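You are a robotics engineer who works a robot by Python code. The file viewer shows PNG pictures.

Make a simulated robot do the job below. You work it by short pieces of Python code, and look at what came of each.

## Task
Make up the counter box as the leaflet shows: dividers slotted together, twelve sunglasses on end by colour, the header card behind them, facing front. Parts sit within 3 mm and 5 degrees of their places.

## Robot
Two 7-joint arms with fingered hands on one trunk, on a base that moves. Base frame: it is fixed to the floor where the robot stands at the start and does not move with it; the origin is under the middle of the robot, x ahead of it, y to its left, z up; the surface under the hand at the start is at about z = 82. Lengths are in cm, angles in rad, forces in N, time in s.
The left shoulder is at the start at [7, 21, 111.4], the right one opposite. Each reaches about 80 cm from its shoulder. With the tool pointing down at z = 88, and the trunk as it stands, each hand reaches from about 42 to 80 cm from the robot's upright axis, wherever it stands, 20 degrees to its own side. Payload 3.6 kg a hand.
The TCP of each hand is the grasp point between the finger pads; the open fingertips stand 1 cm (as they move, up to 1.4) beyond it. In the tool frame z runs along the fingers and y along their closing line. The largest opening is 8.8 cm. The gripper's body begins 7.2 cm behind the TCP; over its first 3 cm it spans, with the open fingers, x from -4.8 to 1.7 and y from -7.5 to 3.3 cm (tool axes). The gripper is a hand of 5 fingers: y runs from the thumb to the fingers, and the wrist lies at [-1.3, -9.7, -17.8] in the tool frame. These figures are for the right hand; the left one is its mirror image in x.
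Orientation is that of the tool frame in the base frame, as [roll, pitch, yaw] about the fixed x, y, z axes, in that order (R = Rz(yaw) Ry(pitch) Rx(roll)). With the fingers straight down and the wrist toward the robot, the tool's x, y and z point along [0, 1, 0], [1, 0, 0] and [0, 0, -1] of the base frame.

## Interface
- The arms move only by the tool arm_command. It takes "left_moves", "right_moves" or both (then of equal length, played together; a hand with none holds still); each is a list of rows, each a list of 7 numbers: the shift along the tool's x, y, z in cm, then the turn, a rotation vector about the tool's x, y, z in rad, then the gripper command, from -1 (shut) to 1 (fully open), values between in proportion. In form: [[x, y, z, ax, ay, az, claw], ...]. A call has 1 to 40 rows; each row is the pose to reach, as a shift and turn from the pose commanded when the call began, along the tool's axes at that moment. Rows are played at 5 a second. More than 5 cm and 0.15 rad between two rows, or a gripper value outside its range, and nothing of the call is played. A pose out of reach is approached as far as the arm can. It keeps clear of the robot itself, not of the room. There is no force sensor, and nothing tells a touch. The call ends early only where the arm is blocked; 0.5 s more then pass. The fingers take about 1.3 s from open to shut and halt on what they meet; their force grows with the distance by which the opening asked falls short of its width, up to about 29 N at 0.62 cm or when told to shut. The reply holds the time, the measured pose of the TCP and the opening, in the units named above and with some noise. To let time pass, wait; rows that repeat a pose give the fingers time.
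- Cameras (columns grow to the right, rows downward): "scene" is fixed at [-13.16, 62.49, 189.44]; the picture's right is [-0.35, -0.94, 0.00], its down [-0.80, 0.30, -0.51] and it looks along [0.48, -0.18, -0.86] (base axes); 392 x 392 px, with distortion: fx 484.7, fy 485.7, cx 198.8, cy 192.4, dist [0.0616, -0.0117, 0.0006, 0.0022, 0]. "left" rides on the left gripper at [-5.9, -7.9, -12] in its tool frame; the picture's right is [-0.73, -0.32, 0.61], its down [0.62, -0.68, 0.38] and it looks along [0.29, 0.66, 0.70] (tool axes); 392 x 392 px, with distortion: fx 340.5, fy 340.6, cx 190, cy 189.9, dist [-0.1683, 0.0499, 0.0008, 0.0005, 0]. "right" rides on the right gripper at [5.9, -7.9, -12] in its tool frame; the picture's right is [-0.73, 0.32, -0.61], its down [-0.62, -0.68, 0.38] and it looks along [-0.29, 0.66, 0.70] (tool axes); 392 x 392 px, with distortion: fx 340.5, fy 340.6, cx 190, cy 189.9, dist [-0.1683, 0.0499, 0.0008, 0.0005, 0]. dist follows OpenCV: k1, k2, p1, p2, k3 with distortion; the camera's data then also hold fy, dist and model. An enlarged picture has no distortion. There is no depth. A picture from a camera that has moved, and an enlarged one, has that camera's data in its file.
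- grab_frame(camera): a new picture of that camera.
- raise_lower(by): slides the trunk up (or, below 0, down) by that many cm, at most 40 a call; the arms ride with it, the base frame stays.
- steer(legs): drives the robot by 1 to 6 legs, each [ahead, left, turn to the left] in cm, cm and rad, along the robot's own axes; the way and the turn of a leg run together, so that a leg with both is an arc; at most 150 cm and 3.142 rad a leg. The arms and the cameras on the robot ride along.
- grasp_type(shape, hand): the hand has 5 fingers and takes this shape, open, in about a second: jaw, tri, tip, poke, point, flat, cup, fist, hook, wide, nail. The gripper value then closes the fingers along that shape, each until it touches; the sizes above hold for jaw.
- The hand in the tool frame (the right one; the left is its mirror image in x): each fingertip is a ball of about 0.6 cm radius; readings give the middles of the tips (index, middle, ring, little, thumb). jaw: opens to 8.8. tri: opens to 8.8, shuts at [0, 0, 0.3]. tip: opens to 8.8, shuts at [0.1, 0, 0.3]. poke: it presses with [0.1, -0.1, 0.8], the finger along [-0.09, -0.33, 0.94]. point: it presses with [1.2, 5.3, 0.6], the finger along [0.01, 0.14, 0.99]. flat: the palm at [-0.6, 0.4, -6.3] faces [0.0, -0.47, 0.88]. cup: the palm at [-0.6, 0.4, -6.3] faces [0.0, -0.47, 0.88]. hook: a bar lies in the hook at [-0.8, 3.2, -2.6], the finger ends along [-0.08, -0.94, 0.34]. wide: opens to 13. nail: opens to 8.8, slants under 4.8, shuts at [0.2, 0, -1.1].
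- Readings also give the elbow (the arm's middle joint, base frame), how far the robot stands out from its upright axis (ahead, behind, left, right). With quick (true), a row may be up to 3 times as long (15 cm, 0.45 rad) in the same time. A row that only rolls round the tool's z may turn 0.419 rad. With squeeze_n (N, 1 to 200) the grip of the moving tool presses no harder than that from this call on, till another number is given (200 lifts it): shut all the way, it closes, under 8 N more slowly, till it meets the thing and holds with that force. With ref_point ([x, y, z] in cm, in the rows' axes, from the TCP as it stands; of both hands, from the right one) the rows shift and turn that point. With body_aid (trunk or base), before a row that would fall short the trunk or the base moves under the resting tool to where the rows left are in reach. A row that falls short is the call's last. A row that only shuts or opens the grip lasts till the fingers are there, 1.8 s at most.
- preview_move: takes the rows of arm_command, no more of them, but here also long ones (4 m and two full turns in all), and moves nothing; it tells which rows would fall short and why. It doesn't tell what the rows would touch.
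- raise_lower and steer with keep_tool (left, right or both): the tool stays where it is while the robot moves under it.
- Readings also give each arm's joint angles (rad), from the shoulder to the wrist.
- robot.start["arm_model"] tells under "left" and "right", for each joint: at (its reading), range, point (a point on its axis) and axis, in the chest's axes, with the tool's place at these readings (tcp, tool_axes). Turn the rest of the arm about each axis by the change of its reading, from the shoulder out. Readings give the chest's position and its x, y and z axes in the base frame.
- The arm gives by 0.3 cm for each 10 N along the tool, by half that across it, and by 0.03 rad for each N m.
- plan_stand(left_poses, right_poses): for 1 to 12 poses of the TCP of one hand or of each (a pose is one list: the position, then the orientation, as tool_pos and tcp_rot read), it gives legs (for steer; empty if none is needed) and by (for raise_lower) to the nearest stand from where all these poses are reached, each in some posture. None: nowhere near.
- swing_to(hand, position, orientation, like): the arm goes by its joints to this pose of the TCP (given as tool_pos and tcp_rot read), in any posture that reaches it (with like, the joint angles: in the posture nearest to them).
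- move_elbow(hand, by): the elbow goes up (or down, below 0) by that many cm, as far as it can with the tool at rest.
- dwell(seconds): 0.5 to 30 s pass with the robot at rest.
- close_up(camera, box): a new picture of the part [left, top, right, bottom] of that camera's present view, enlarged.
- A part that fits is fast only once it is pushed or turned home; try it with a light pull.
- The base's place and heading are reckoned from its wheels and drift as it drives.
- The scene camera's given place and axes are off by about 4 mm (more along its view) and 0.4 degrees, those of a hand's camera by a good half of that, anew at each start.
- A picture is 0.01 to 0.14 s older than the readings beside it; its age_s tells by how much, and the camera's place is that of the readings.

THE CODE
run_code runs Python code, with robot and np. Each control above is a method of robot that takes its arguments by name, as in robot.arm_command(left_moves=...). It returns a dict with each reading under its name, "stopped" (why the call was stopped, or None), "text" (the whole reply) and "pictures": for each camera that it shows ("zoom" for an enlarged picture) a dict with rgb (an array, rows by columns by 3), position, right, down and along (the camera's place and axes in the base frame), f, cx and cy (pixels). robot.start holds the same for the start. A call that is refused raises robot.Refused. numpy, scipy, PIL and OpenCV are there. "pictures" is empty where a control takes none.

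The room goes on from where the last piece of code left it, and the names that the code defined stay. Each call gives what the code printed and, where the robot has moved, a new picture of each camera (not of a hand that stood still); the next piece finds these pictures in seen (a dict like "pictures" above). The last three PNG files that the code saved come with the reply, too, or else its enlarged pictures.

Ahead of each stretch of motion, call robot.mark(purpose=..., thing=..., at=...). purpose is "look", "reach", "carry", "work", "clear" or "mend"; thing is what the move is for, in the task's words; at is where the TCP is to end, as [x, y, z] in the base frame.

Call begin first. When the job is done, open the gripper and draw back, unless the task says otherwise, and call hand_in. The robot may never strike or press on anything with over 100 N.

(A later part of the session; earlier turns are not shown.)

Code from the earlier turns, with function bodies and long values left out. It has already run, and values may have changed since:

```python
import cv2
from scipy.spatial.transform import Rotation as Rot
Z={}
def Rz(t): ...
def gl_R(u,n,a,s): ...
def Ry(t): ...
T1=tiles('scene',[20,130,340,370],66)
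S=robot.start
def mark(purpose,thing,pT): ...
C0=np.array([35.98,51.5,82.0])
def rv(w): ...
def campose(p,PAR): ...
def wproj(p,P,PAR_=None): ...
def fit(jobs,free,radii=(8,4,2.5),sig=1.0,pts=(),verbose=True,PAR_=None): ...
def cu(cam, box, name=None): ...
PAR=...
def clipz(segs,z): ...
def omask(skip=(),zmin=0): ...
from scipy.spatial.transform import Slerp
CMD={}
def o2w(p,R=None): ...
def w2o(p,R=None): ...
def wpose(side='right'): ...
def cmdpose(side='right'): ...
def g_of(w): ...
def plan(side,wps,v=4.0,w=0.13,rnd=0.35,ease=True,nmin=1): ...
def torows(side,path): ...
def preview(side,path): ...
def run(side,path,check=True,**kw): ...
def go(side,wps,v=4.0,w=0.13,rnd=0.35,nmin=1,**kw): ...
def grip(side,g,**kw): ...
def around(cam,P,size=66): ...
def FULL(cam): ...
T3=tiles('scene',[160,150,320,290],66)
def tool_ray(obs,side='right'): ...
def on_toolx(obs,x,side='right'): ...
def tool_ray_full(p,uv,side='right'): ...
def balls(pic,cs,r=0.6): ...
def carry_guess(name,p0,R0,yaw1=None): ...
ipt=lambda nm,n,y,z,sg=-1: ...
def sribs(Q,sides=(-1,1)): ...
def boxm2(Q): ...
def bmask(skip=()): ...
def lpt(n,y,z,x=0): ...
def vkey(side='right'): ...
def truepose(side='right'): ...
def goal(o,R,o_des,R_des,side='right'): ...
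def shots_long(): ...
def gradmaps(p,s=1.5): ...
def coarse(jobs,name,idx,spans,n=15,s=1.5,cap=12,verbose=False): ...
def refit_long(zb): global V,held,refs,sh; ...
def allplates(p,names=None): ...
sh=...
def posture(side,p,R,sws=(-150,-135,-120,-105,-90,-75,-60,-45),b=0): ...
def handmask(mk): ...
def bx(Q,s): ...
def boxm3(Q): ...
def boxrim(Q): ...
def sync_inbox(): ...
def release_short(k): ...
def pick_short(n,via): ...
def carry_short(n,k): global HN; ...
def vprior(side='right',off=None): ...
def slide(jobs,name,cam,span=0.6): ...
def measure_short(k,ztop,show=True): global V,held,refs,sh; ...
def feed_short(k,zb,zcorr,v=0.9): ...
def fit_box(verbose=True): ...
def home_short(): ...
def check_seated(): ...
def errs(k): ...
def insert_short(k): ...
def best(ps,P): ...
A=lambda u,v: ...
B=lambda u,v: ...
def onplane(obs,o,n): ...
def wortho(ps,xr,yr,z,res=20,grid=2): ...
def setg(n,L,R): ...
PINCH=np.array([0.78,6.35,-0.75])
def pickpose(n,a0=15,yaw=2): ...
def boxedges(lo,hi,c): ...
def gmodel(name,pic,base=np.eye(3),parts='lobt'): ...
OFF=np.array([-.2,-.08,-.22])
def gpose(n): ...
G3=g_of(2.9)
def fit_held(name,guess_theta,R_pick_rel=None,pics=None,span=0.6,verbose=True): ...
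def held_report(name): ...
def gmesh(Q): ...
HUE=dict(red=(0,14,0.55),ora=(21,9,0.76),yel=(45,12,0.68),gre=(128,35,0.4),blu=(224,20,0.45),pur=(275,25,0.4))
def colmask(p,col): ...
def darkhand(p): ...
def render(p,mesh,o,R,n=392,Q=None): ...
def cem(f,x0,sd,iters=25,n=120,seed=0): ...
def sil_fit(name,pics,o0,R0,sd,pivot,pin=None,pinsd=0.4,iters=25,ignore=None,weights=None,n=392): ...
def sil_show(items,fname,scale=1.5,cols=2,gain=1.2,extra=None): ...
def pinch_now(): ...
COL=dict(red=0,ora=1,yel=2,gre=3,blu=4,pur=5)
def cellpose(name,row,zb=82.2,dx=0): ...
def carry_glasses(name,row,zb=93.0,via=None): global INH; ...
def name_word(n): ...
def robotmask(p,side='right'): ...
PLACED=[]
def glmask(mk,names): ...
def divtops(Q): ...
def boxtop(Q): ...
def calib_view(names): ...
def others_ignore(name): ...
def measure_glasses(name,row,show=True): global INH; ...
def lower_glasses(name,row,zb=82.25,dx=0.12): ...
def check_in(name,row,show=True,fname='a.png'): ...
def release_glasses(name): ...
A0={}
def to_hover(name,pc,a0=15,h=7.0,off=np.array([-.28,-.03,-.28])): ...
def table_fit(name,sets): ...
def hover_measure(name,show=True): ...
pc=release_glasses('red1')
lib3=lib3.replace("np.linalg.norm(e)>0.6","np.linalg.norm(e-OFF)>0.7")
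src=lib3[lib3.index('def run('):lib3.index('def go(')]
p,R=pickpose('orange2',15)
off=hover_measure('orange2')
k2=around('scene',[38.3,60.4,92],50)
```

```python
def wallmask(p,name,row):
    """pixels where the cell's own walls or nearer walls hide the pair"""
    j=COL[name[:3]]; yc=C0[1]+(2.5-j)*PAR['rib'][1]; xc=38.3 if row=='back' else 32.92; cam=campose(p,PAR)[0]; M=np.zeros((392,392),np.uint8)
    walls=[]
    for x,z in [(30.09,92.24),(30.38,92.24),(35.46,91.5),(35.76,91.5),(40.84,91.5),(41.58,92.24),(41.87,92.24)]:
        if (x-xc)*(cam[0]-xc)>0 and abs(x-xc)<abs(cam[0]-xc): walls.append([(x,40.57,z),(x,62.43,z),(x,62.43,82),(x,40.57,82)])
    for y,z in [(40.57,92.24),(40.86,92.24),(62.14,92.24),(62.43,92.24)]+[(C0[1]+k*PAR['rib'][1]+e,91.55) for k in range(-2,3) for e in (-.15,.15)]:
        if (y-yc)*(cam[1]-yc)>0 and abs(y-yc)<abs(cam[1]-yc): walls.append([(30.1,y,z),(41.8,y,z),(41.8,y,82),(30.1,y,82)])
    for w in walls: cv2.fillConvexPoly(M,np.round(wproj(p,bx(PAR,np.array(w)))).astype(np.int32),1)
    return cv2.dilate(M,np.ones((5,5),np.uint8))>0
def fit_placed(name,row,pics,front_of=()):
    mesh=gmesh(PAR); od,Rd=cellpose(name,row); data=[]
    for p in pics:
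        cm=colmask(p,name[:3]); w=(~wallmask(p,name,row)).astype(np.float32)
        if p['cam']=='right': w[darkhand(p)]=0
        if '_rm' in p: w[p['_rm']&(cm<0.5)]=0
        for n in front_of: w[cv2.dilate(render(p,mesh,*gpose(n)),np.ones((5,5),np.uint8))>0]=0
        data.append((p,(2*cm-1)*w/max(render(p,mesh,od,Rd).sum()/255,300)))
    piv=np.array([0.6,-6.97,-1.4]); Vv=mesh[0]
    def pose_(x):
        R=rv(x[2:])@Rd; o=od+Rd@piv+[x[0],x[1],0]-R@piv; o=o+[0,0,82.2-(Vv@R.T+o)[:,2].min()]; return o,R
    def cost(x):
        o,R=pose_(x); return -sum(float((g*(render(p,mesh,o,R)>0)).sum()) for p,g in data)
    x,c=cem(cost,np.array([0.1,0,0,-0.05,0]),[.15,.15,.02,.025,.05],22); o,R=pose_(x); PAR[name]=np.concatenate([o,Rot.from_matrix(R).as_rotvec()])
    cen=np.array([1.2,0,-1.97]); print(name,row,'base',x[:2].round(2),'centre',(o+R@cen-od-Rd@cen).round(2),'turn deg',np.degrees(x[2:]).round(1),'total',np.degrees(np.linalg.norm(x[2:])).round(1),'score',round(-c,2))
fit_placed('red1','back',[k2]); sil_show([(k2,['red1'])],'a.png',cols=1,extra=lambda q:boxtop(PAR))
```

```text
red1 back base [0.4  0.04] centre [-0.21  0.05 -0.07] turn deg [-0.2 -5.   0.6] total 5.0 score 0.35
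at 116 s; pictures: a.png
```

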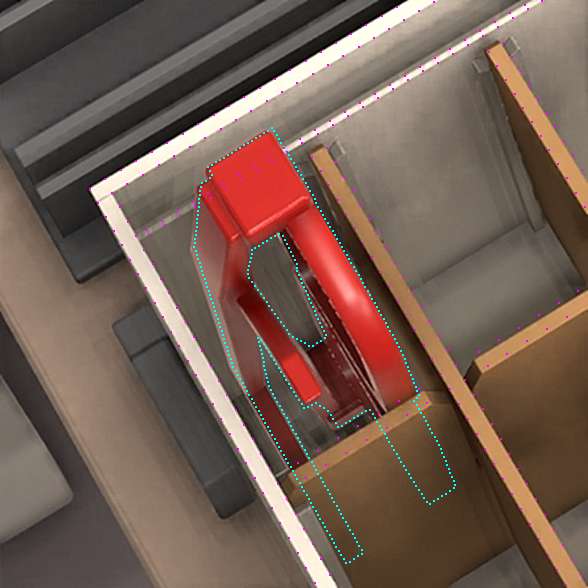

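```python
def descend_pinch(name,off,check=True):
    p,R=pickpose(name,A0[name]); pcmd=p-off
    go('right',[(pcmd-R[:,2]*3.0,R,None),(pcmd,R,None)],v=[2,1.3])
    V=vkey(); PAR[V]=vprior(off=off); vp=PAR[V].copy(); o,Rg=gpose(name)
    qs=[around('right',p,130),around('right',o+Rg@[0.5,-4,-2],90)]; jr=[(q,gmodel(name,q),handmask(None)) for q in qs]
    coarse(jr,V,(0,1,2),(.3,.3,.1),n=21,s=2.5); fit(jr,{V:(vp,[.12,.12,.08,.003,.003,.003])},radii=(7,4),sig=3,verbose=False)
    pt,Rt=truepose(); tips=np.array(S['right_fingertips'])[[0,4]]@Rt.T+pt; t=(tips-o)@Rg; print('  tips in glasses frame',t.round(2).tolist())
    sil_show([(q,[name]) for q in qs],'b.png',extra=lambda q:balls(q,tips))
    m=t.mean(0); assert abs(m[1]-6.3)<0.25 and abs(m[2]+0.75)<0.3 and abs(m[0]-0.78)<0.35, m
    return truepose()[0]-cmdpose()[0]
def raise_hang(name,row,off,shift=2.3,height=15):
    grip('right',-1,squeeze_n=1.5); assert S['right_width']>0.8
    pc,Rc,_=cmdpose(); o,Rg=gpose(name); od,_=cellpose(name,row); mark('carry',name_word(name)+' sunglasses',od+[-0.75,0.8,6.6])
    go('right',[(pc+Rg@[0,-0.35*shift,4.5],None,None),(pc+Rg@[0,-shift,9.5],None,None),(pc+Rg@[0,-shift,height],None,None)],v=[1.4,1.7,1.8])
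    PAR[vkey()]=vprior(off=off); measure_hang(name)
def measure_hang(name):
    pin,Rt=pinch_now(); R0=Rt@gl_R([0,0,1],[-1,0,0],np.radians(70+A0[name]),-1).T@rv([0,0,-0.05]); k1=cu('right',[20,192,220,392])
    s=sil_fit(name,[k1],pin-R0@PINCH,R0,[.15,.2,.15,.12,.06,.06],PINCH,pin,pinsd=0.6,iters=26); print('  score',s); held_report(name)
    sil_show([(k1,[name])],'c.png',cols=1); assert s[0]>0.45
off=descend_pinch('orange2',off)
raise_hang('orange2','back',off)
```

```text
t 118.0 rows 6 at [46.28, 16.4, 85.35] err [-0.2, 0.02, -0.45] rot [0.003, 0.002, 0.0] w 2.62 q [0.7, 1.03, -1.28, 1.34, 0.53, -0.51, 0.62]
  tips in glasses frame [[3.23, 6.63, -0.85], [-1.09, 6.44, -0.74]]
t 119.2 rows 1 at [46.29, 16.38, 85.36] err [-0.18, -0.0, -0.44] rot [0.003, 0.002, 0.0] w 1.03 q [0.7, 1.03, -1.28, 1.34, 0.53, -0.51, 0.62]
t 121.8 rows 11 at [46.6, 13.95, 100.57] err [-0.13, -0.15, -0.23] rot [0.002, 0.001, -0.003] w 1.09 q [0.91, 1.29, -1.21, 1.66, 0.88, -0.75, 0.38]
  score [0.27]
  tips in glasses frame [[1.89, 6.8, -1.06], [-0.36, 6.84, -1.11]] long axis [-0.012, 0.221, 0.975] in tool [-0.039, 0.026, -0.999] normal in tool [-0.018, 0.999, 0.026]
Traceback (most recent call last):
  File "code82", line 22, in <module>
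    raise_hang('orange2','back',off)
    ~~~~~~~~~~^^^^^^^^^^^^^^^^^^^^^^
  File "code82", line 16, in raise_hang
    PAR[vkey()]=vprior(off=off); measure_hang(name)
                                 ~~~~~~~~~~~~^^^^^^
  File "code82", line 20, in measure_hang
    sil_show([(k1,[name])],'c.png',cols=1); assert s[0]>0.45
                                                   ^^^^^^^^^
AssertionError
at 122 s; pictures: scene, right, b.png, c.png
```

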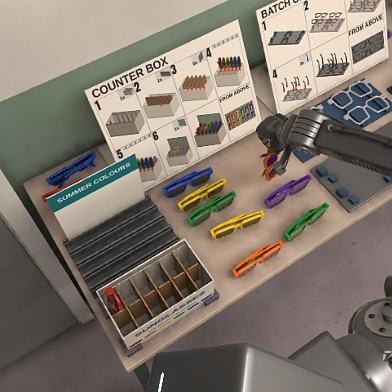

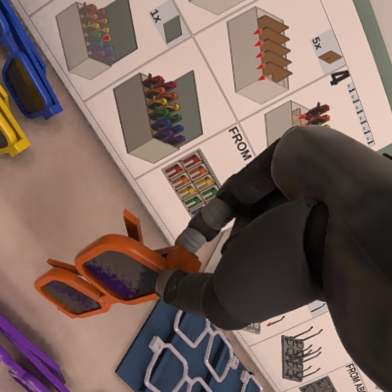

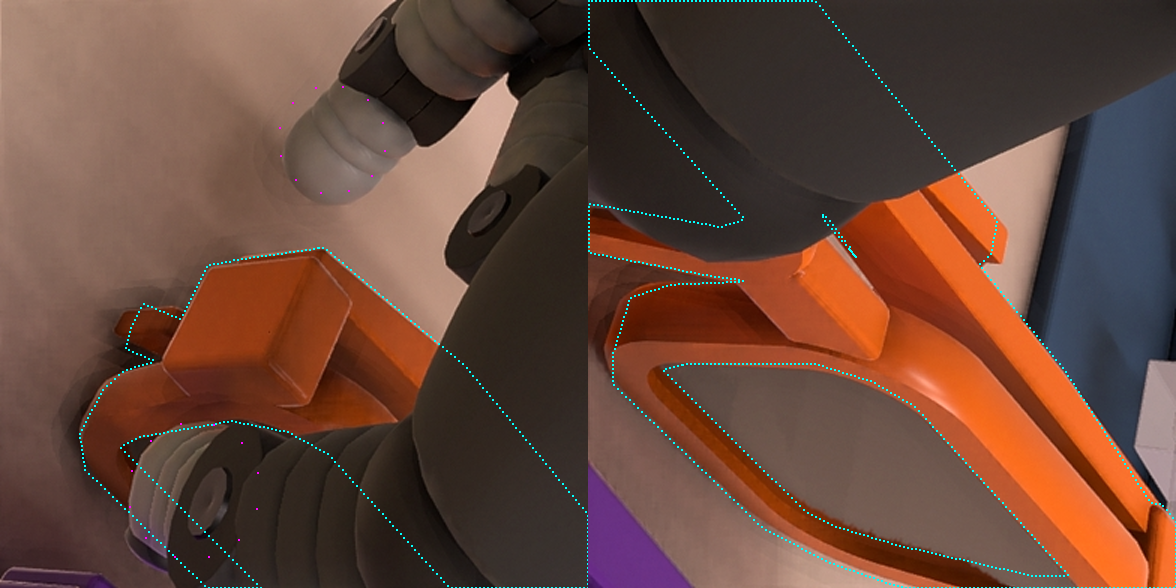

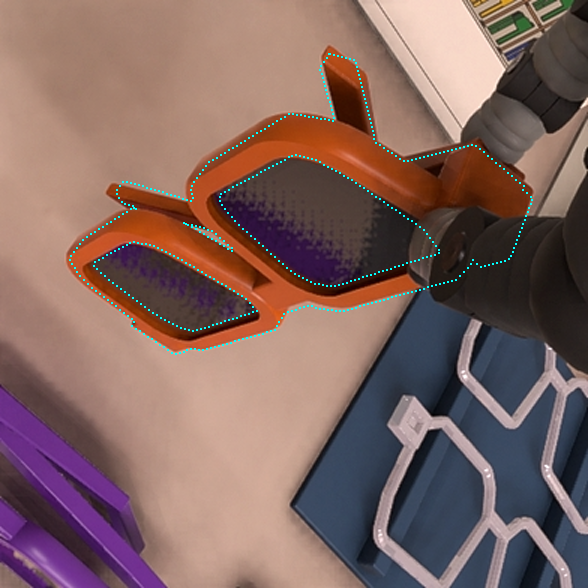

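```python
k1=Z['c.png0']; hsv=cv2.cvtColor(k1['rgb'].astype(np.float32)/255,cv2.COLOR_RGB2HSV)
for uv in [(260,135),(200,190),(80,262),(290,300),(500,180),(350,110),(100,100),(300,200)]: print(uv,hsv[int(uv[1]/1.5),int(uv[0]/1.5)])
for q,nm in [(Z['b.png0'],'b')]:
    hsv=cv2.cvtColor(q['rgb'].astype(np.float32)/255,cv2.COLOR_RGB2HSV); print([hsv[int(v/1.5),int(u/1.5)].round(2).tolist() for u,v in [(260,300),(100,420),(380,370)]])
hsv=cv2.cvtColor(k2['rgb'].astype(np.float32)/255,cv2.COLOR_RGB2HSV); print('divider scene',[hsv[int(v/1.5),int(u/1.5)].round(2).tolist() for u,v in [(360,230),(380,500),(520,450),(540,150)]])
hsv=cv2.cvtColor(sh[2]['rgb'].astype(np.float32)/255,cv2.COLOR_RGB2HSV); print('divider hand',[hsv[v,u].round(2).tolist() for u,v in [(100,50),(100,200),(300,150),(150,250)]])
q=best(T3,[30.4,27,85]); hsv=cv2.cvtColor(q['rgb'].astype(np.float32)/255,cv2.COLOR_RGB2HSV).reshape(-1,3); m=hsv[(hsv[:,1]>0.6)&(hsv[:,0]<35)]; print('orange scene',np.percentile(m,[5,25,50,75,95],axis=0))
HUE['ora']=(17,8,0.62); k1.pop('_cmora')
o,R=gpose('orange2'); print(sil_fit('orange2',[k1],o,R,[.15,.2,.15,.03,.03,.03],PINCH,None,iters=26)); held_report('orange2')
o,R=gpose('orange2'); e1=around('right',o+R@[0,4.8,-1.8],130); e2=around('right',o+R@[0,-3.5,-2],90)
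jobs=[(q,gmodel('orange2',q,parts='lob'),handmask(None)) for q in [e1,e2]]
_=fit(jobs,{'orange2':(PAR['orange2'].copy(),[.5,.5,.5,.15,.15,.15])},radii=(10,6,4),sig=2); held_report('orange2')
pin,Rt=pinch_now(); pt,Rt=truepose(); tips=np.array(S['right_fingertips'])[[0,4]]@Rt.T+pt; print(S['right_fingertips'])
sil_show([(e1,['orange2']),(around('right',pin,70),['orange2']),(around('scene',pin-[0,0,3],50),['orange2'])],'a.png',extra=lambda q:balls(q,tips),gain=1.5)
```

```text
(260, 135) [20.62  0.86  0.44]
(200, 190) [17.76  0.81  0.6 ]
(80, 262) [16.95  0.79  0.65]
(290, 300) [16.59  0.76  0.63]
(500, 180) [20.    0.87  0.38]
(350, 110) [16.96  0.98  0.18]
(100, 100) [18.67  0.33  0.54]
(300, 200) [13.33  0.26  0.27]
[[18.860000610351562, 0.8700000047683716, 0.4699999988079071], [14.479999542236328, 0.75, 0.30000001192092896], [17.84000015258789, 0.800000011920929, 0.36000001430511475]]
divider scene [[28.329999923706055, 0.5099999904632568, 0.550000011920929], [29.299999237060547, 0.5099999904632568, 0.33000001311302185], [28.1200008392334, 0.5400000214576721, 0.23000000417232513], [27.270000457763672, 0.5400000214576721, 0.23999999463558197]]
divider hand [[27.139999389648438, 0.5799999833106995, 0.28999999165534973], [25.200000762939453, 0.5699999928474426, 0.3400000035762787], [25.559999465942383, 0.5899999737739563, 0.36000001430511475], [25.06999969482422, 0.5400000214576721, 0.49000000953674316]]
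orange scene [[17.87  0.64  0.29]
 [20.13  0.76  0.53]
 [21.9   0.86  0.82]
 [22.61  0.88  0.9 ]
 [23.12  1.    0.96]]
[0.61]
  tips in glasses frame [[1.98, 6.62, -0.94], [-0.27, 6.66, -1.01]] long axis [-0.013, 0.225, 0.974] in tool [-0.035, 0.025, -0.999] normal in tool [-0.006, 1.0, 0.025]
  orange2 [45.6791, 11.8348, 94.0962, 1.3374, 0.1248, 0.1181] +- [0.024, 0.021, 0.05, 0.001, 0.003, 0.003]
  n/med res [(169, 0.59), (214, 0.69)]
  tips in glasses frame [[2.07, 6.37, -0.79], [-0.17, 6.41, -0.89]] long axis [-0.014, 0.227, 0.974] in tool [-0.032, 0.025, -0.999] normal in tool [0.004, 1.0, 0.025]
[[0.03, 1.03, 0.32], [-0.65, -0.32, -4.21], [-2.02, -0.53, -4.9], [-3.09, -0.69, -5.36], [0.12, -1.21, 0.22]]
at 122 s; pictures: a.png
```

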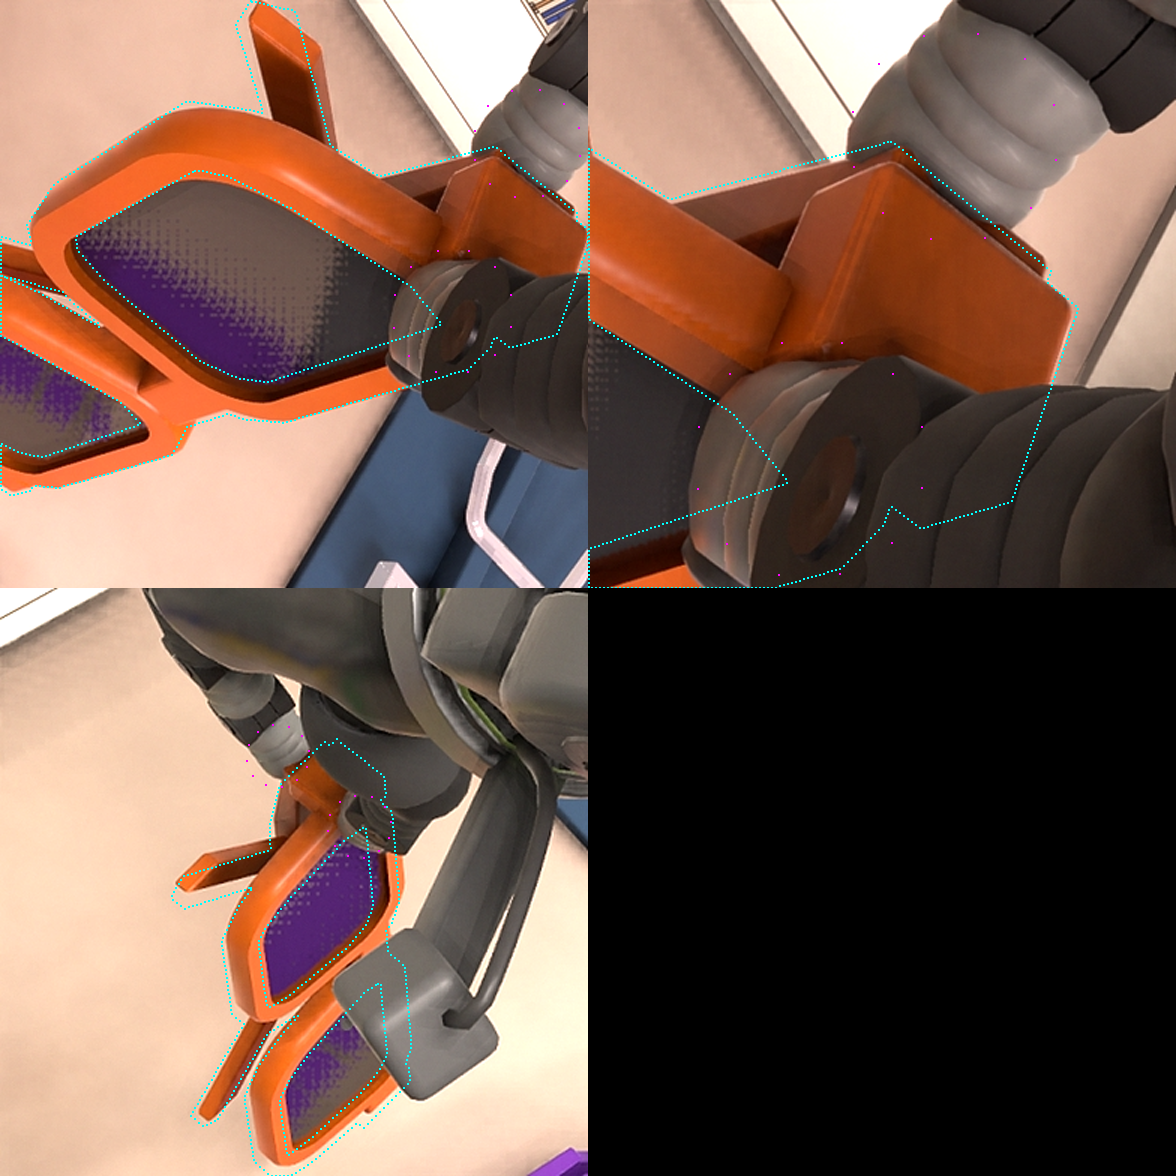

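```python
carry_glasses('orange2','back')
measure_glasses('orange2','back')
```

```text
t 126.1 rows 15 at [39.48, 56.52, 106.62] err [-0.22, -0.35, -0.23] rot [0.004, -0.005, -0.007] w 1.19 q [1.15, 0.62, -1.29, 1.79, 1.54, -1.05, -0.53]
  view [-0.09, -0.241, -0.004, -0.003, 0.002, -0.004] 2
  scores [0.57] [0.58, 0.51] lower end error [ 0.48 -0.38 10.69] turn [-0.032, -0.026, 0.009]
  tips in glasses frame [[1.76, 6.47, -0.97], [-0.39, 6.46, -0.93]] long axis [-0.027, 0.032, 0.999] in tool [-0.005, 0.056, -0.998] normal in tool [0.02, 0.998, 0.056]
at 126 s; pictures: scene, right, a.png
```

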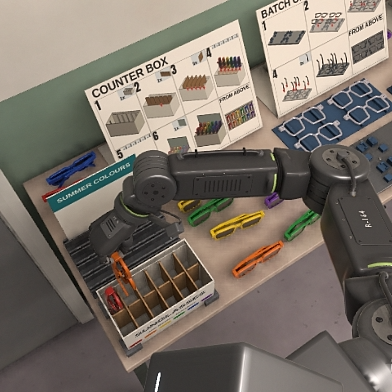

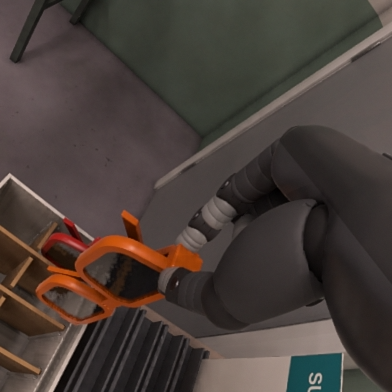

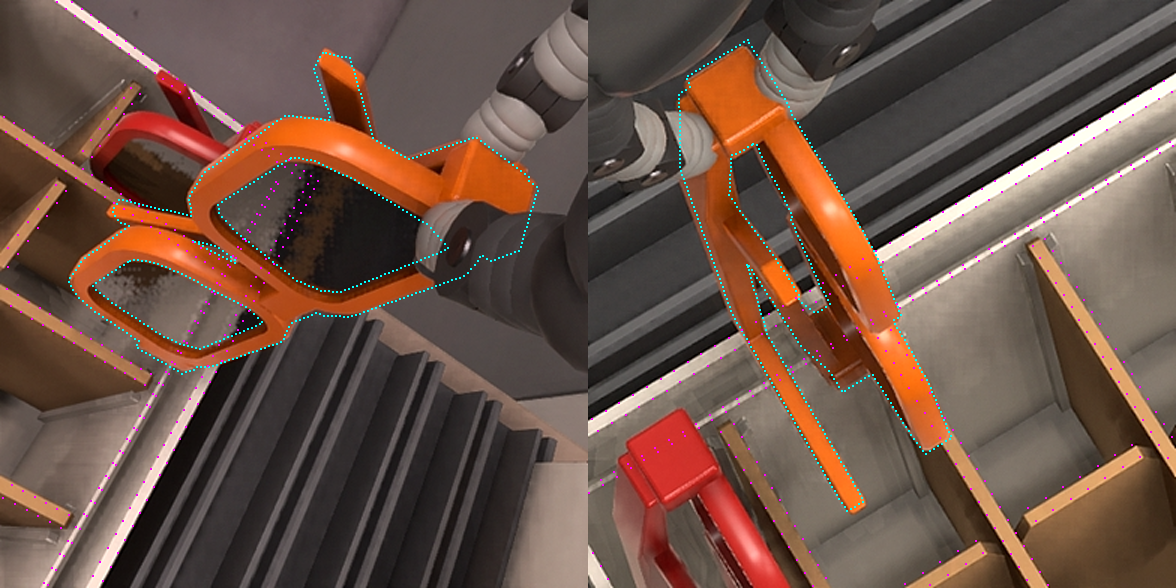

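```python
ERR_END=np.array([-0.09,-0.06,-0.26])
def lower_glasses(name,row,zb=82.3,dx=0.0,creep=0.012):
    o,R=gpose(name); od,Rd=cellpose(name,row,92.3,dx)
    pinw=od+Rd@PINCH; Rc_=Ry(creep); od=pinw+Rc_@(od-pinw); Rd=Rc_@Rd
    pg,Rg_=goal(o,R,od,Rd); pg=pg-(ERR_END-(wpose()[0]-cmdpose()[0]))
    go('right',[(pg,Rg_,None),(pg-[0,0,3.5],None,None),(pg-[0,0,92.3-zb-0.8],None,None),(pg-[0,0,92.3-zb],None,None)],v=[0.6,1.3,2.0,0.7],w=0.04,rnd=0.25)
def measure_in(name,row,show=True):
    global INH
    V=vkey(); PAR[V]=vprior(); pt,Rt=truepose(); o=pt+Rt@INH[0]; R=Rt@INH[1]; PAR[name]=np.concatenate([o,Rot.from_matrix(R).as_rotvec()])
    calib_view([name]+PLACED); pt,Rt=truepose(); o=pt+Rt@INH[0]; R=Rt@INH[1]
    k1=cu('right',[60,192,220,352]); k2=around('scene',o+[-2,0,3],46); k2['_rm']=robotmask(k2)
    oi=others_ignore(name); ig=lambda p:oi(p)*(~wallmask(p,name,row))
    s2=sil_fit(name,[k1,k2],o,R,[.1,.12,.1,.02,.02,.015],PINCH,None,iters=24,ignore=ig); o,R=gpose(name)
    od,Rd=cellpose(name,row); c=np.array([0.6,-6.97,-0.7]); e=o+R@c-(od+Rd@c); t=o+R@PINCH-(od+Rd@PINCH)
    print('  scores',s2,'foot error',e.round(2),'top error',t.round(2),'turn',Rot.from_matrix(R@Rd.T).as_rotvec().round(3).tolist()); held_report(name)
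    if show: sil_show([(k1,[name]),(k2,[name])],'a.png',extra=lambda q:boxtop(PAR))
    return e,t
lower_glasses('orange2','back',zb=82.4,dx=0.1)
e,t=measure_in('orange2','back')
```

```text
t 128.3 rows 9 at [39.37, 56.49, 96.25] err [-0.14, -0.07, -0.11] rot [0.004, 0.002, -0.004] w 1.19 q [0.96, 0.57, -1.32, 1.61, 1.52, -0.92, -0.74]
  view [0.083, -0.059, -0.048, 0.0, -0.0, -0.001] 3
  scores [0.32, 0.22] foot error [-0.05 -0.21  0.11] top error [-0.04 -0.17  0.11] turn [-0.003, 0.001, -0.013]
  tips in glasses frame [[1.88, 6.58, -0.85], [-0.26, 6.56, -0.77]] long axis [0.001, 0.003, 1.0] in tool [0.006, 0.062, -0.998] normal in tool [0.003, 0.998, 0.062]
at 128 s; pictures: scene, right, a.png
```

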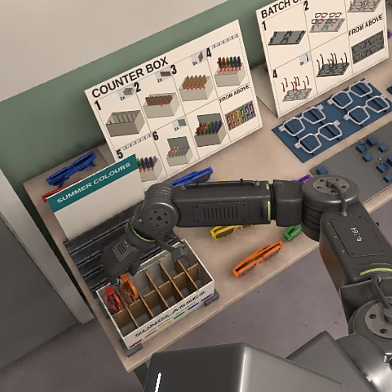

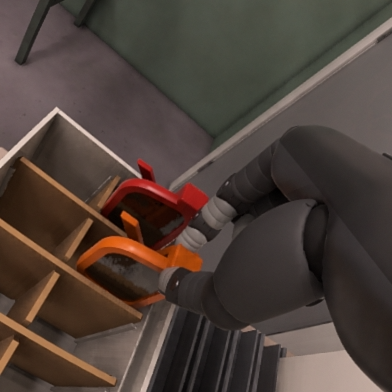

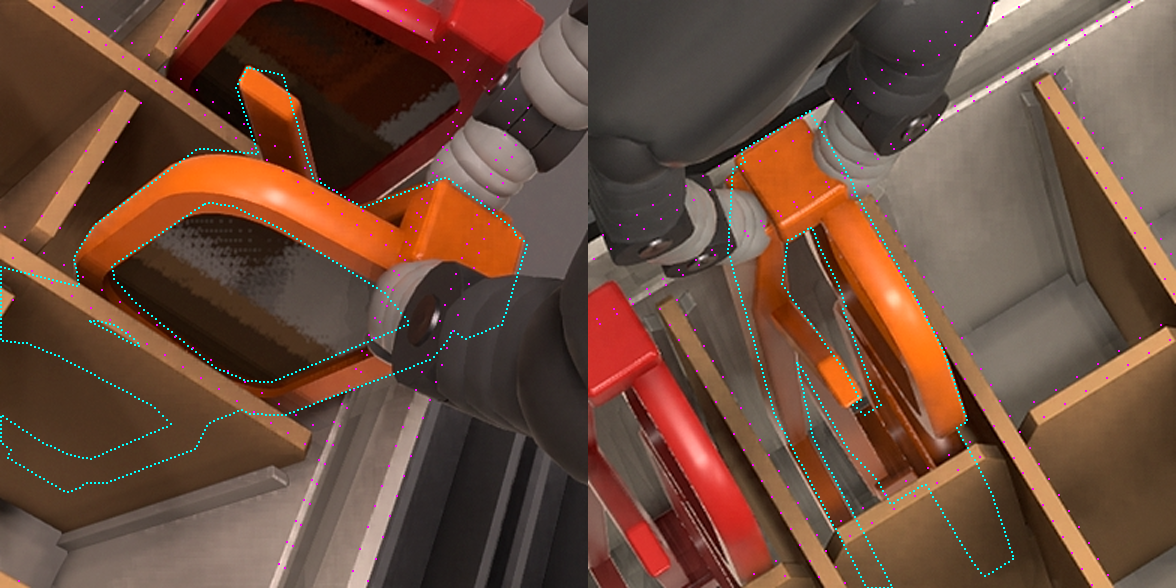

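```python
def set_down(e,dx=0.15,press=0.1):
    pc,Rc,_=cmdpose(); d=np.array([dx-e[0],-e[1],0]); d[np.abs(d)<0.07]=0; dz=max(e[2],0)+press
    run('right',[(pc+d-[0,0,dz*0.3],Rc,-1),(pc+d-[0,0,dz],Rc,-1)])
set_down(e)
pc=release_glasses('orange2')
PINCH_AIM=np.array([0.78,6.25,-0.72])
def pickpose(n,a0=15,yaw=2):
    o,R=gpose(n); Rt=R@Rz(np.radians(yaw))@gl_R([0,0,1],[-1,0,0],np.radians(a0),-1)
    return o+R@PINCH_AIM-Rt@np.array([0.05,0,0.3]),Rt
to_hover('yellow1',pc)
off=hover_measure('yellow1')
k2=around('scene',[38.3,58.5,92],56); fit_box(False); fit_placed('orange2','back',[k2]); fit_placed('red1','back',[k2]); sil_show([(k2,['red1','orange2'])],'a.png',cols=1,extra=lambda q:boxtop(PAR))
```

```text
t 129.0 rows 2 at [39.55, 56.71, 95.98] err [-0.16, -0.06, -0.18] rot [0.004, 0.002, -0.004] w 1.19 q [0.98, 0.57, -1.35, 1.59, 1.53, -0.9, -0.74]
t 130.6 rows 1 at [39.53, 56.7, 95.98] err [-0.19, -0.07, -0.18] rot [0.004, 0.002, -0.004] w 2.21 q [0.98, 0.57, -1.35, 1.59, 1.53, -0.9, -0.74]
t 134.1 rows 15 at [52.53, 36.64, 92.19] err [-0.28, -0.2, -0.29] rot [0.005, -0.0, -0.004] w 2.98 q [0.89, 0.63, -1.26, 1.46, 0.37, -1.12, 0.89]
  off [-0.29 -0.15 -0.36]
orange2 back base [-0.7  -0.06] centre [-0.79 -0.06 -0.01] turn deg [-0.3 -0.5  3.1] total 3.2 score 0.22
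red1 back base [0.25 0.03] centre [-0.29  0.05 -0.06] turn deg [-0.2 -4.4  0.6] total 4.4 score 0.34
at 134 s; pictures: scene, right, b.png, a.png
```

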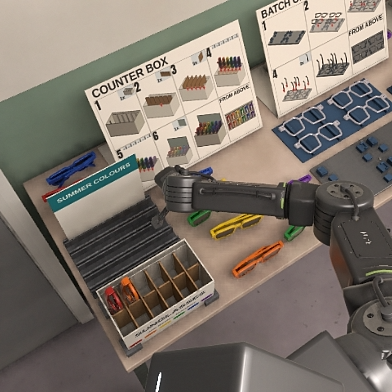

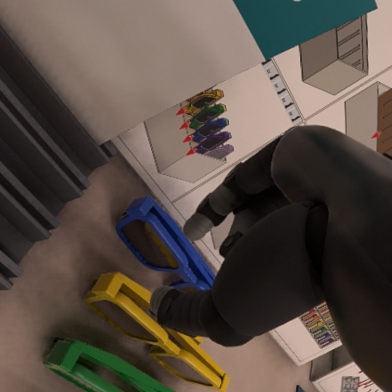

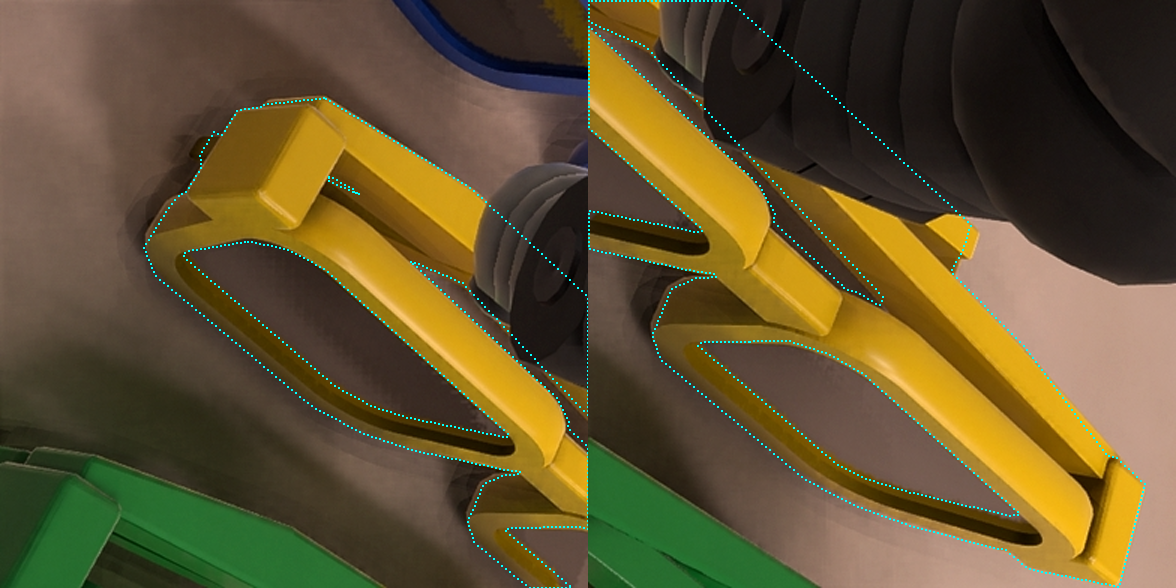

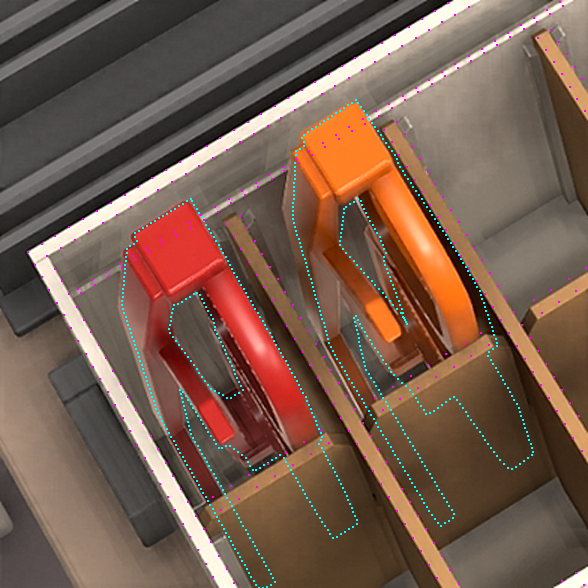

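```python
def final_off(off):
    return 0.5*(off-(wpose()[0]-cmdpose()[0])+np.array([-.22,0,-.37]))+0.5*np.array([-.28,.05,-.37])
def descend_pinch(name,off):
    p,R=pickpose(name,A0[name]); pcmd=p-off
    go('right',[(pcmd-R[:,2]*3.0,R,None),(pcmd,R,None)],v=[2,1.3])
    V=vkey(); PAR[V]=vprior(off=off); vp=PAR[V].copy(); o,Rg=gpose(name)
    qs=[around('right',p,130),around('right',o+Rg@[0.5,-4,-2],90)]; jr=[(q,gmodel(name,q),handmask(None)) for q in qs]
    coarse(jr,V,(0,1,2),(.3,.3,.1),n=21,s=2.5); fit(jr,{V:(vp,[.12,.12,.08,.003,.003,.003])},radii=(7,4),sig=3,verbose=False)
    pt,Rt=truepose(); tips=np.array(S['right_fingertips'])[[0,4]]@Rt.T+pt; t=(tips-o)@Rg; print('  tips in glasses frame',t.round(2).tolist())
    sil_show([(q,[name]) for q in qs],'b.png',extra=lambda q:balls(q,tips))
    m=t.mean(0)-PINCH_AIM; off2=pt-cmdpose()[0]; print('  off',off2)
    assert np.abs(m).max()<0.5, m
    if abs(m[1])>0.2 or abs(m[2])>0.25:
        pc,Rc,g=cmdpose(); run('right',[(pc-Rg@m,Rc,g)])
    return off2
def measure_hang(name):
    pin,Rt=pinch_now(); R0=Rt@gl_R([0,0,1],[-1,0,0],np.radians(72+A0[name]),-1).T@rv([0,0,-0.04]); k1=cu('right',[20,192,220,392])
    s=sil_fit(name,[k1],pin-R0@PINCH,R0,[.15,.2,.15,.12,.06,.06],PINCH,pin,pinsd=0.6,iters=26); print('  score',s); held_report(name)
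    sil_show([(k1,[name])],'c.png',cols=1); assert s[0]>0.4
def carry_glasses(name,row,zb=93.0,via=None):
    global INH
    o,R=gpose(name); pt,Rt=truepose(); INH=(Rt.T@(o-pt),Rt.T@R)
    # tightening and carrying turn the pair a little further in the pinch
    pin=INH[0]+INH[1]@PINCH; dR=rv([-0.02,-0.032,0]); INH=(pin+dR@(INH[0]-pin),dR@INH[1])
    od,Rd=cellpose(name,row,zb); Rg_=Rd@INH[1].T; pg=od-Rg_@INH[0]-OFF; pc,Rc,_=cmdpose()
    mark('carry',name_word(name)+' sunglasses',pg-[0,0,zb-82.2])
    zt=pg[2]+1.0; sl=Slerp([0,1],Rot.from_matrix([Rc,Rg_]))
    d=np.linalg.norm((pg-pc)[:2]); f=min(0.35,max(0.0,(38.0-pc[1]-4)/max(d,1)))
    wp=[([*(pc+f*(pg-pc))[:2],zt],sl(max(f,0.25)).as_matrix(),None)] if via is None else via(pc,pg,sl)
    go('right',wp+[([*(pg+0.08*(pc-pg))[:2],zt],Rg_,None),(pg,None,None)],v=[3.5]*len(wp)+[4,1.5],w=0.145,squeeze_n=5)
off=descend_pinch('yellow1',final_off(off))
raise_hang('yellow1','back',off)
```

```text
t 135.6 rows 6 at [52.73, 34.82, 85.49] err [-0.17, -0.13, -0.36] rot [0.005, -0.0, -0.003] w 2.98 q [0.8, 0.57, -1.27, 1.25, 0.29, -0.93, 0.9]
  tips in glasses frame [[2.8, 6.1, -0.77], [-1.26, 6.09, -0.67]]
  off [-0.24 -0.07 -0.45]
t 137.0 rows 1 at [52.76, 34.81, 85.47] err [-0.13, -0.14, -0.38] rot [0.005, -0.0, -0.003] w 1.63 q [0.8, 0.57, -1.27, 1.24, 0.29, -0.93, 0.9]
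t 139.8 rows 11 at [52.77, 32.59, 100.56] err [-0.02, -0.06, -0.28] rot [0.005, -0.0, -0.003] w 0.91 q [1.0, 0.8, -1.21, 1.63, 0.54, -1.22, 0.78]
  score [0.73]
  tips in glasses frame [[1.87, 6.46, -0.86], [-0.29, 6.38, -0.91]] long axis [0.076, 0.159, 0.984] in tool [-0.1, 0.088, -0.991] normal in tool [-0.01, 0.996, 0.089]
at 140 s; pictures: scene, right, b.png, c.png
```

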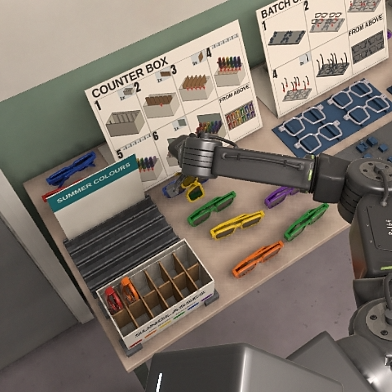

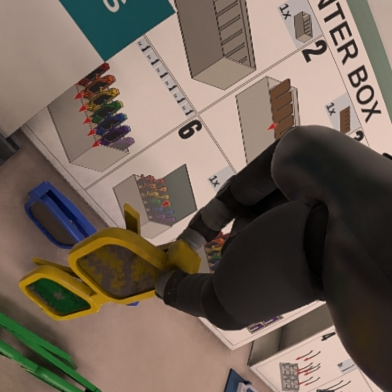

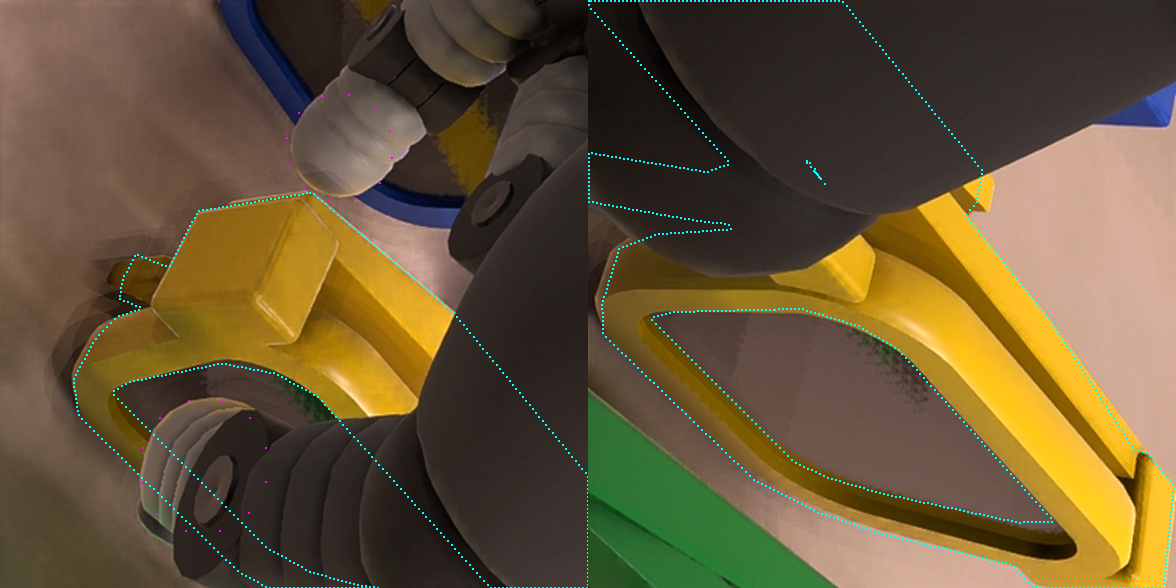

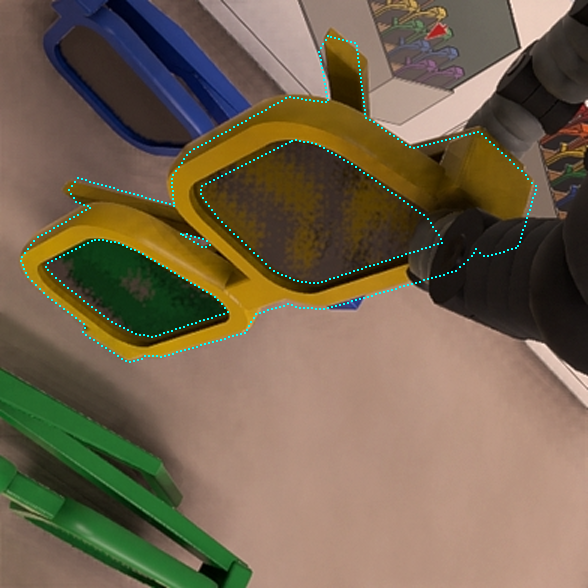

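```python
def carry_glasses(name,row,zb=93.0,via=None):
    global INH
    o,R=gpose(name); pt,Rt=truepose(); INH=(Rt.T@(o-pt),Rt.T@R)
    pin=INH[0]+INH[1]@PINCH; dR=rv([0.5*(0.07-INH[1][1,1]),-0.03,0]); INH=(pin+dR@(INH[0]-pin),dR@INH[1])
    od,Rd=cellpose(name,row,zb); Rg_=Rd@INH[1].T; pg=od-Rg_@INH[0]-OFF+[0,0.15,0.1]; pc,Rc,_=cmdpose()
    mark('carry',name_word(name)+' sunglasses',pg-[0,0,zb-82.2])
    zt=pg[2]+1.0; sl=Slerp([0,1],Rot.from_matrix([Rc,Rg_]))
    d=np.linalg.norm((pg-pc)[:2]); f=min(0.35,max(0.0,(38.0-pc[1]-4)/max(d,1)))
    wp=[([*(pc+f*(pg-pc))[:2],zt],sl(max(f,0.25)).as_matrix(),None)] if via is None else via(pc,pg,sl)
    go('right',wp+[([*(pg+0.08*(pc-pg))[:2],zt],Rg_,None),(pg,None,None)],v=[3.5]*len(wp)+[4,1.5],w=0.145,squeeze_n=5)
carry_glasses('yellow1','back')
measure_glasses('yellow1','back')
```

```text
t 143.2 rows 14 at [39.31, 52.99, 106.9] err [-0.29, -0.27, -0.14] rot [0.003, -0.001, -0.002] w 0.79 q [1.06, 0.74, -1.18, 1.85, 1.58, -1.05, -0.66]
  view [-0.162, -0.115, 0.1, 0.001, 0.003, -0.002] 2
  scores [0.68] [0.68, 0.69] lower end error [ 0.25 -0.1  10.99] turn [-0.01, -0.049, -0.013]
  tips in glasses frame [[1.85, 6.37, -0.73], [-0.19, 6.39, -0.78]] long axis [-0.049, 0.011, 0.999] in tool [-0.019, 0.092, -0.996] normal in tool [-0.022, 0.995, 0.093]
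at 143 s; pictures: scene, right, a.png
```

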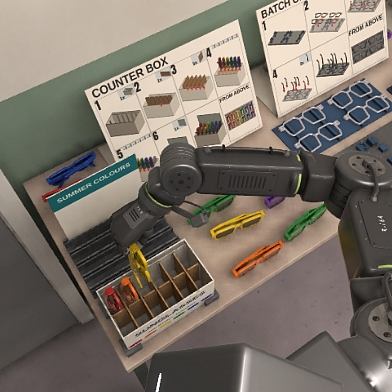

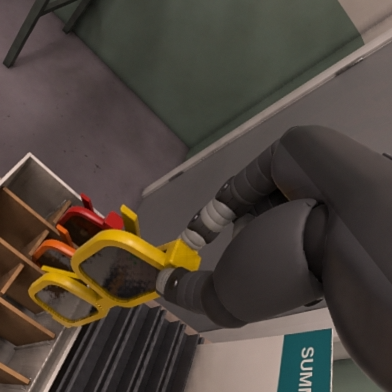

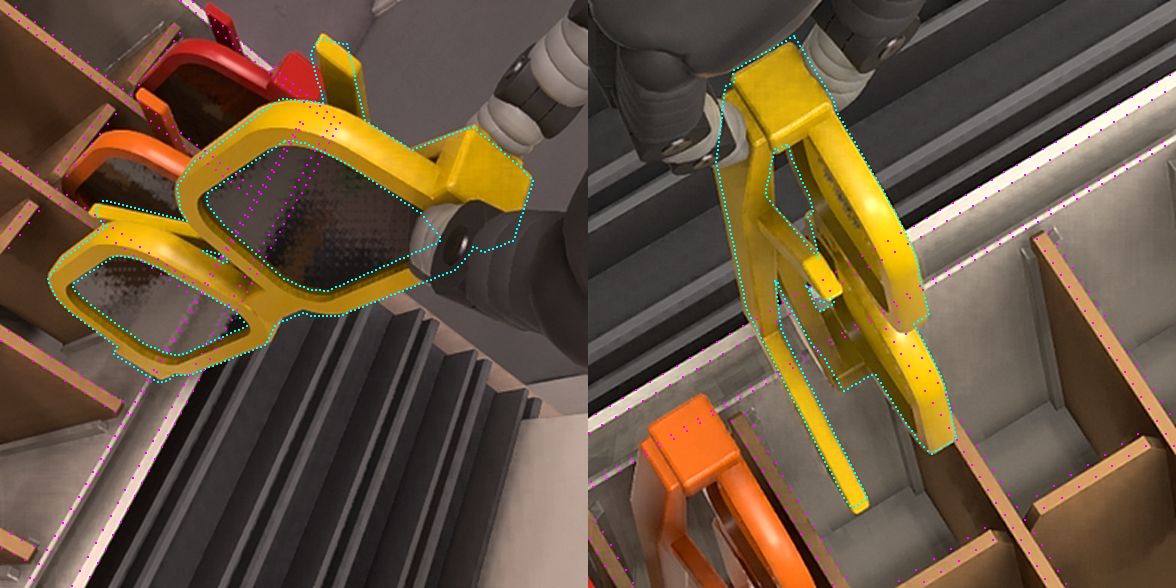

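```python
ERR_END=np.array([-0.13,-0.13,-0.22])
def place(name,row):
    lower_glasses(name,row,zb=82.4,dx=0.15,creep=0.008)
    e,t=measure_in(name,row); assert np.abs(e[:2]).max()<0.5 and e[2]<0.6, e
    set_down(e); return release_glasses(name)
pc=place('yellow1','back')
to_hover('green1',pc)
off=hover_measure('green1')
```

```text
t 145.9 rows 10 at [39.78, 52.9, 96.01] err [-0.16, -0.2, -0.26] rot [0.001, -0.002, 0.002] w 0.70 q [0.9, 0.65, -1.24, 1.61, 1.6, -0.95, -0.91]
  view [0.04, -0.148, -0.07, -0.001, 0.001, 0.001] 3
  scores [0.42, 0.31] foot error [ 0.39 -0.16  0.24] top error [ 0.1  -0.14  0.24] turn [-0.002, -0.021, 0.023]
  tips in glasses frame [[1.81, 6.23, -0.62], [-0.29, 6.24, -0.55]] long axis [-0.021, 0.002, 1.0] in tool [0.008, 0.092, -0.996] normal in tool [-0.003, 0.996, 0.092]
t 146.7 rows 2 at [39.47, 53.11, 95.67] err [-0.24, -0.16, -0.26] rot [0.003, -0.006, 0.0] w 0.70 q [0.9, 0.65, -1.25, 1.61, 1.59, -0.94, -0.91]
t 148.5 rows 1 at [39.47, 53.11, 95.63] err [-0.24, -0.16, -0.3] rot [0.003, -0.006, 0.0] w 1.94 q [0.9, 0.65, -1.25, 1.61, 1.59, -0.94, -0.91]
t 152.3 rows 15 at [48.01, 36.82, 92.36] err [-0.18, -0.22, -0.12] rot [0.007, -0.003, -0.006] w 2.52 q [0.76, 0.72, -1.17, 1.67, 0.3, -1.2, 0.89]
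  off [-0.24 -0.15 -0.22]
at 152 s; pictures: scene, right, a.png, b.png
```

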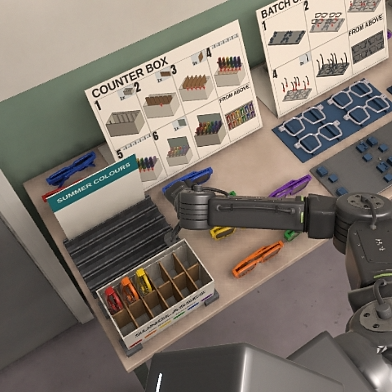

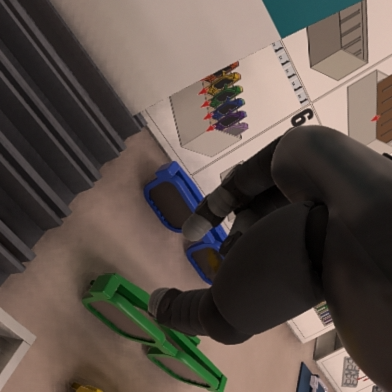

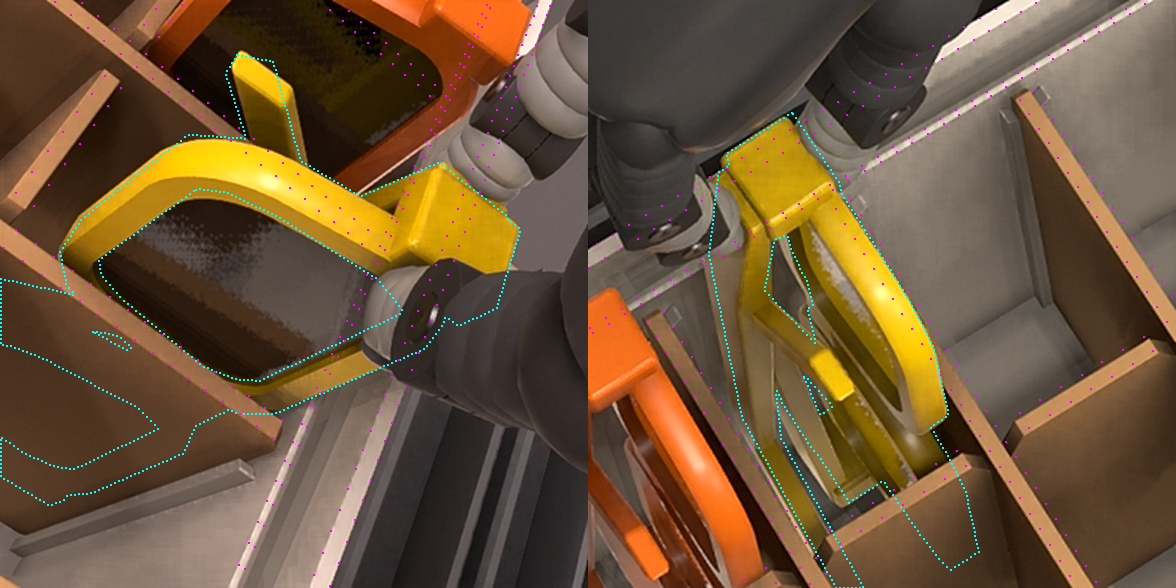

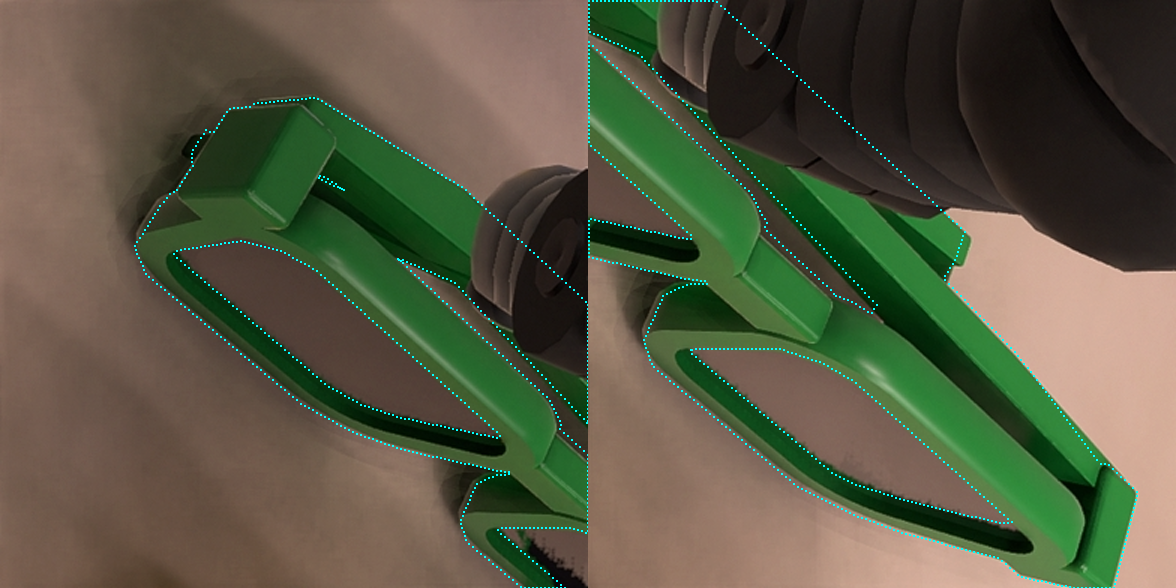

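```python
off=descend_pinch('green1',final_off(off))
raise_hang('green1','back',off)
carry_glasses('green1','back')
measure_glasses('green1','back')
```

```text
t 153.9 rows 6 at [48.08, 35.03, 85.42] err [-0.23, -0.11, -0.44] rot [0.006, -0.002, -0.002] w 2.52 q [0.69, 0.67, -1.22, 1.47, 0.22, -1.01, 0.93]
  tips in glasses frame [[2.6, 6.03, -0.86], [-1.39, 5.97, -0.78]]
  off [-0.38 -0.07 -0.51]
t 154.4 rows 1 at [48.34, 35.19, 85.64] err [-0.14, -0.21, -0.32] rot [0.005, -0.001, -0.002] w 2.52 q [0.69, 0.66, -1.21, 1.47, 0.22, -1.01, 0.93]
t 155.4 rows 1 at [48.34, 35.19, 85.63] err [-0.14, -0.21, -0.33] rot [0.005, -0.001, -0.002] w 1.10 q [0.69, 0.66, -1.21, 1.47, 0.22, -1.01, 0.93]
t 158.1 rows 11 at [48.38, 32.85, 100.68] err [-0.14, -0.25, -0.28] rot [0.005, -0.001, -0.002] w 1.16 q [0.86, 0.87, -1.1, 1.83, 0.48, -1.29, 0.79]
  score [0.32]
  tips in glasses frame [[1.85, 6.73, -0.86], [-0.32, 6.68, -0.85]] long axis [0.064, 0.149, 0.987] in tool [-0.113, 0.074, -0.991] normal in tool [-0.012, 0.997, 0.076]
Traceback (most recent call last):
  File "code90", line 3, in <module>
    raise_hang('green1','back',off)
    ~~~~~~~~~~^^^^^^^^^^^^^^^^^^^^^
  File "code82", line 16, in raise_hang
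    PAR[vkey()]=vprior(off=off); measure_hang(name)
                                 ~~~~~~~~~~~~^^^^^^
  File "code87", line 20, in measure_hang
    sil_show([(k1,[name])],'c.png',cols=1); assert s[0]>0.4
                                                   ^^^^^^^^
AssertionError
at 158 s; pictures: scene, right, b.png, c.png
```

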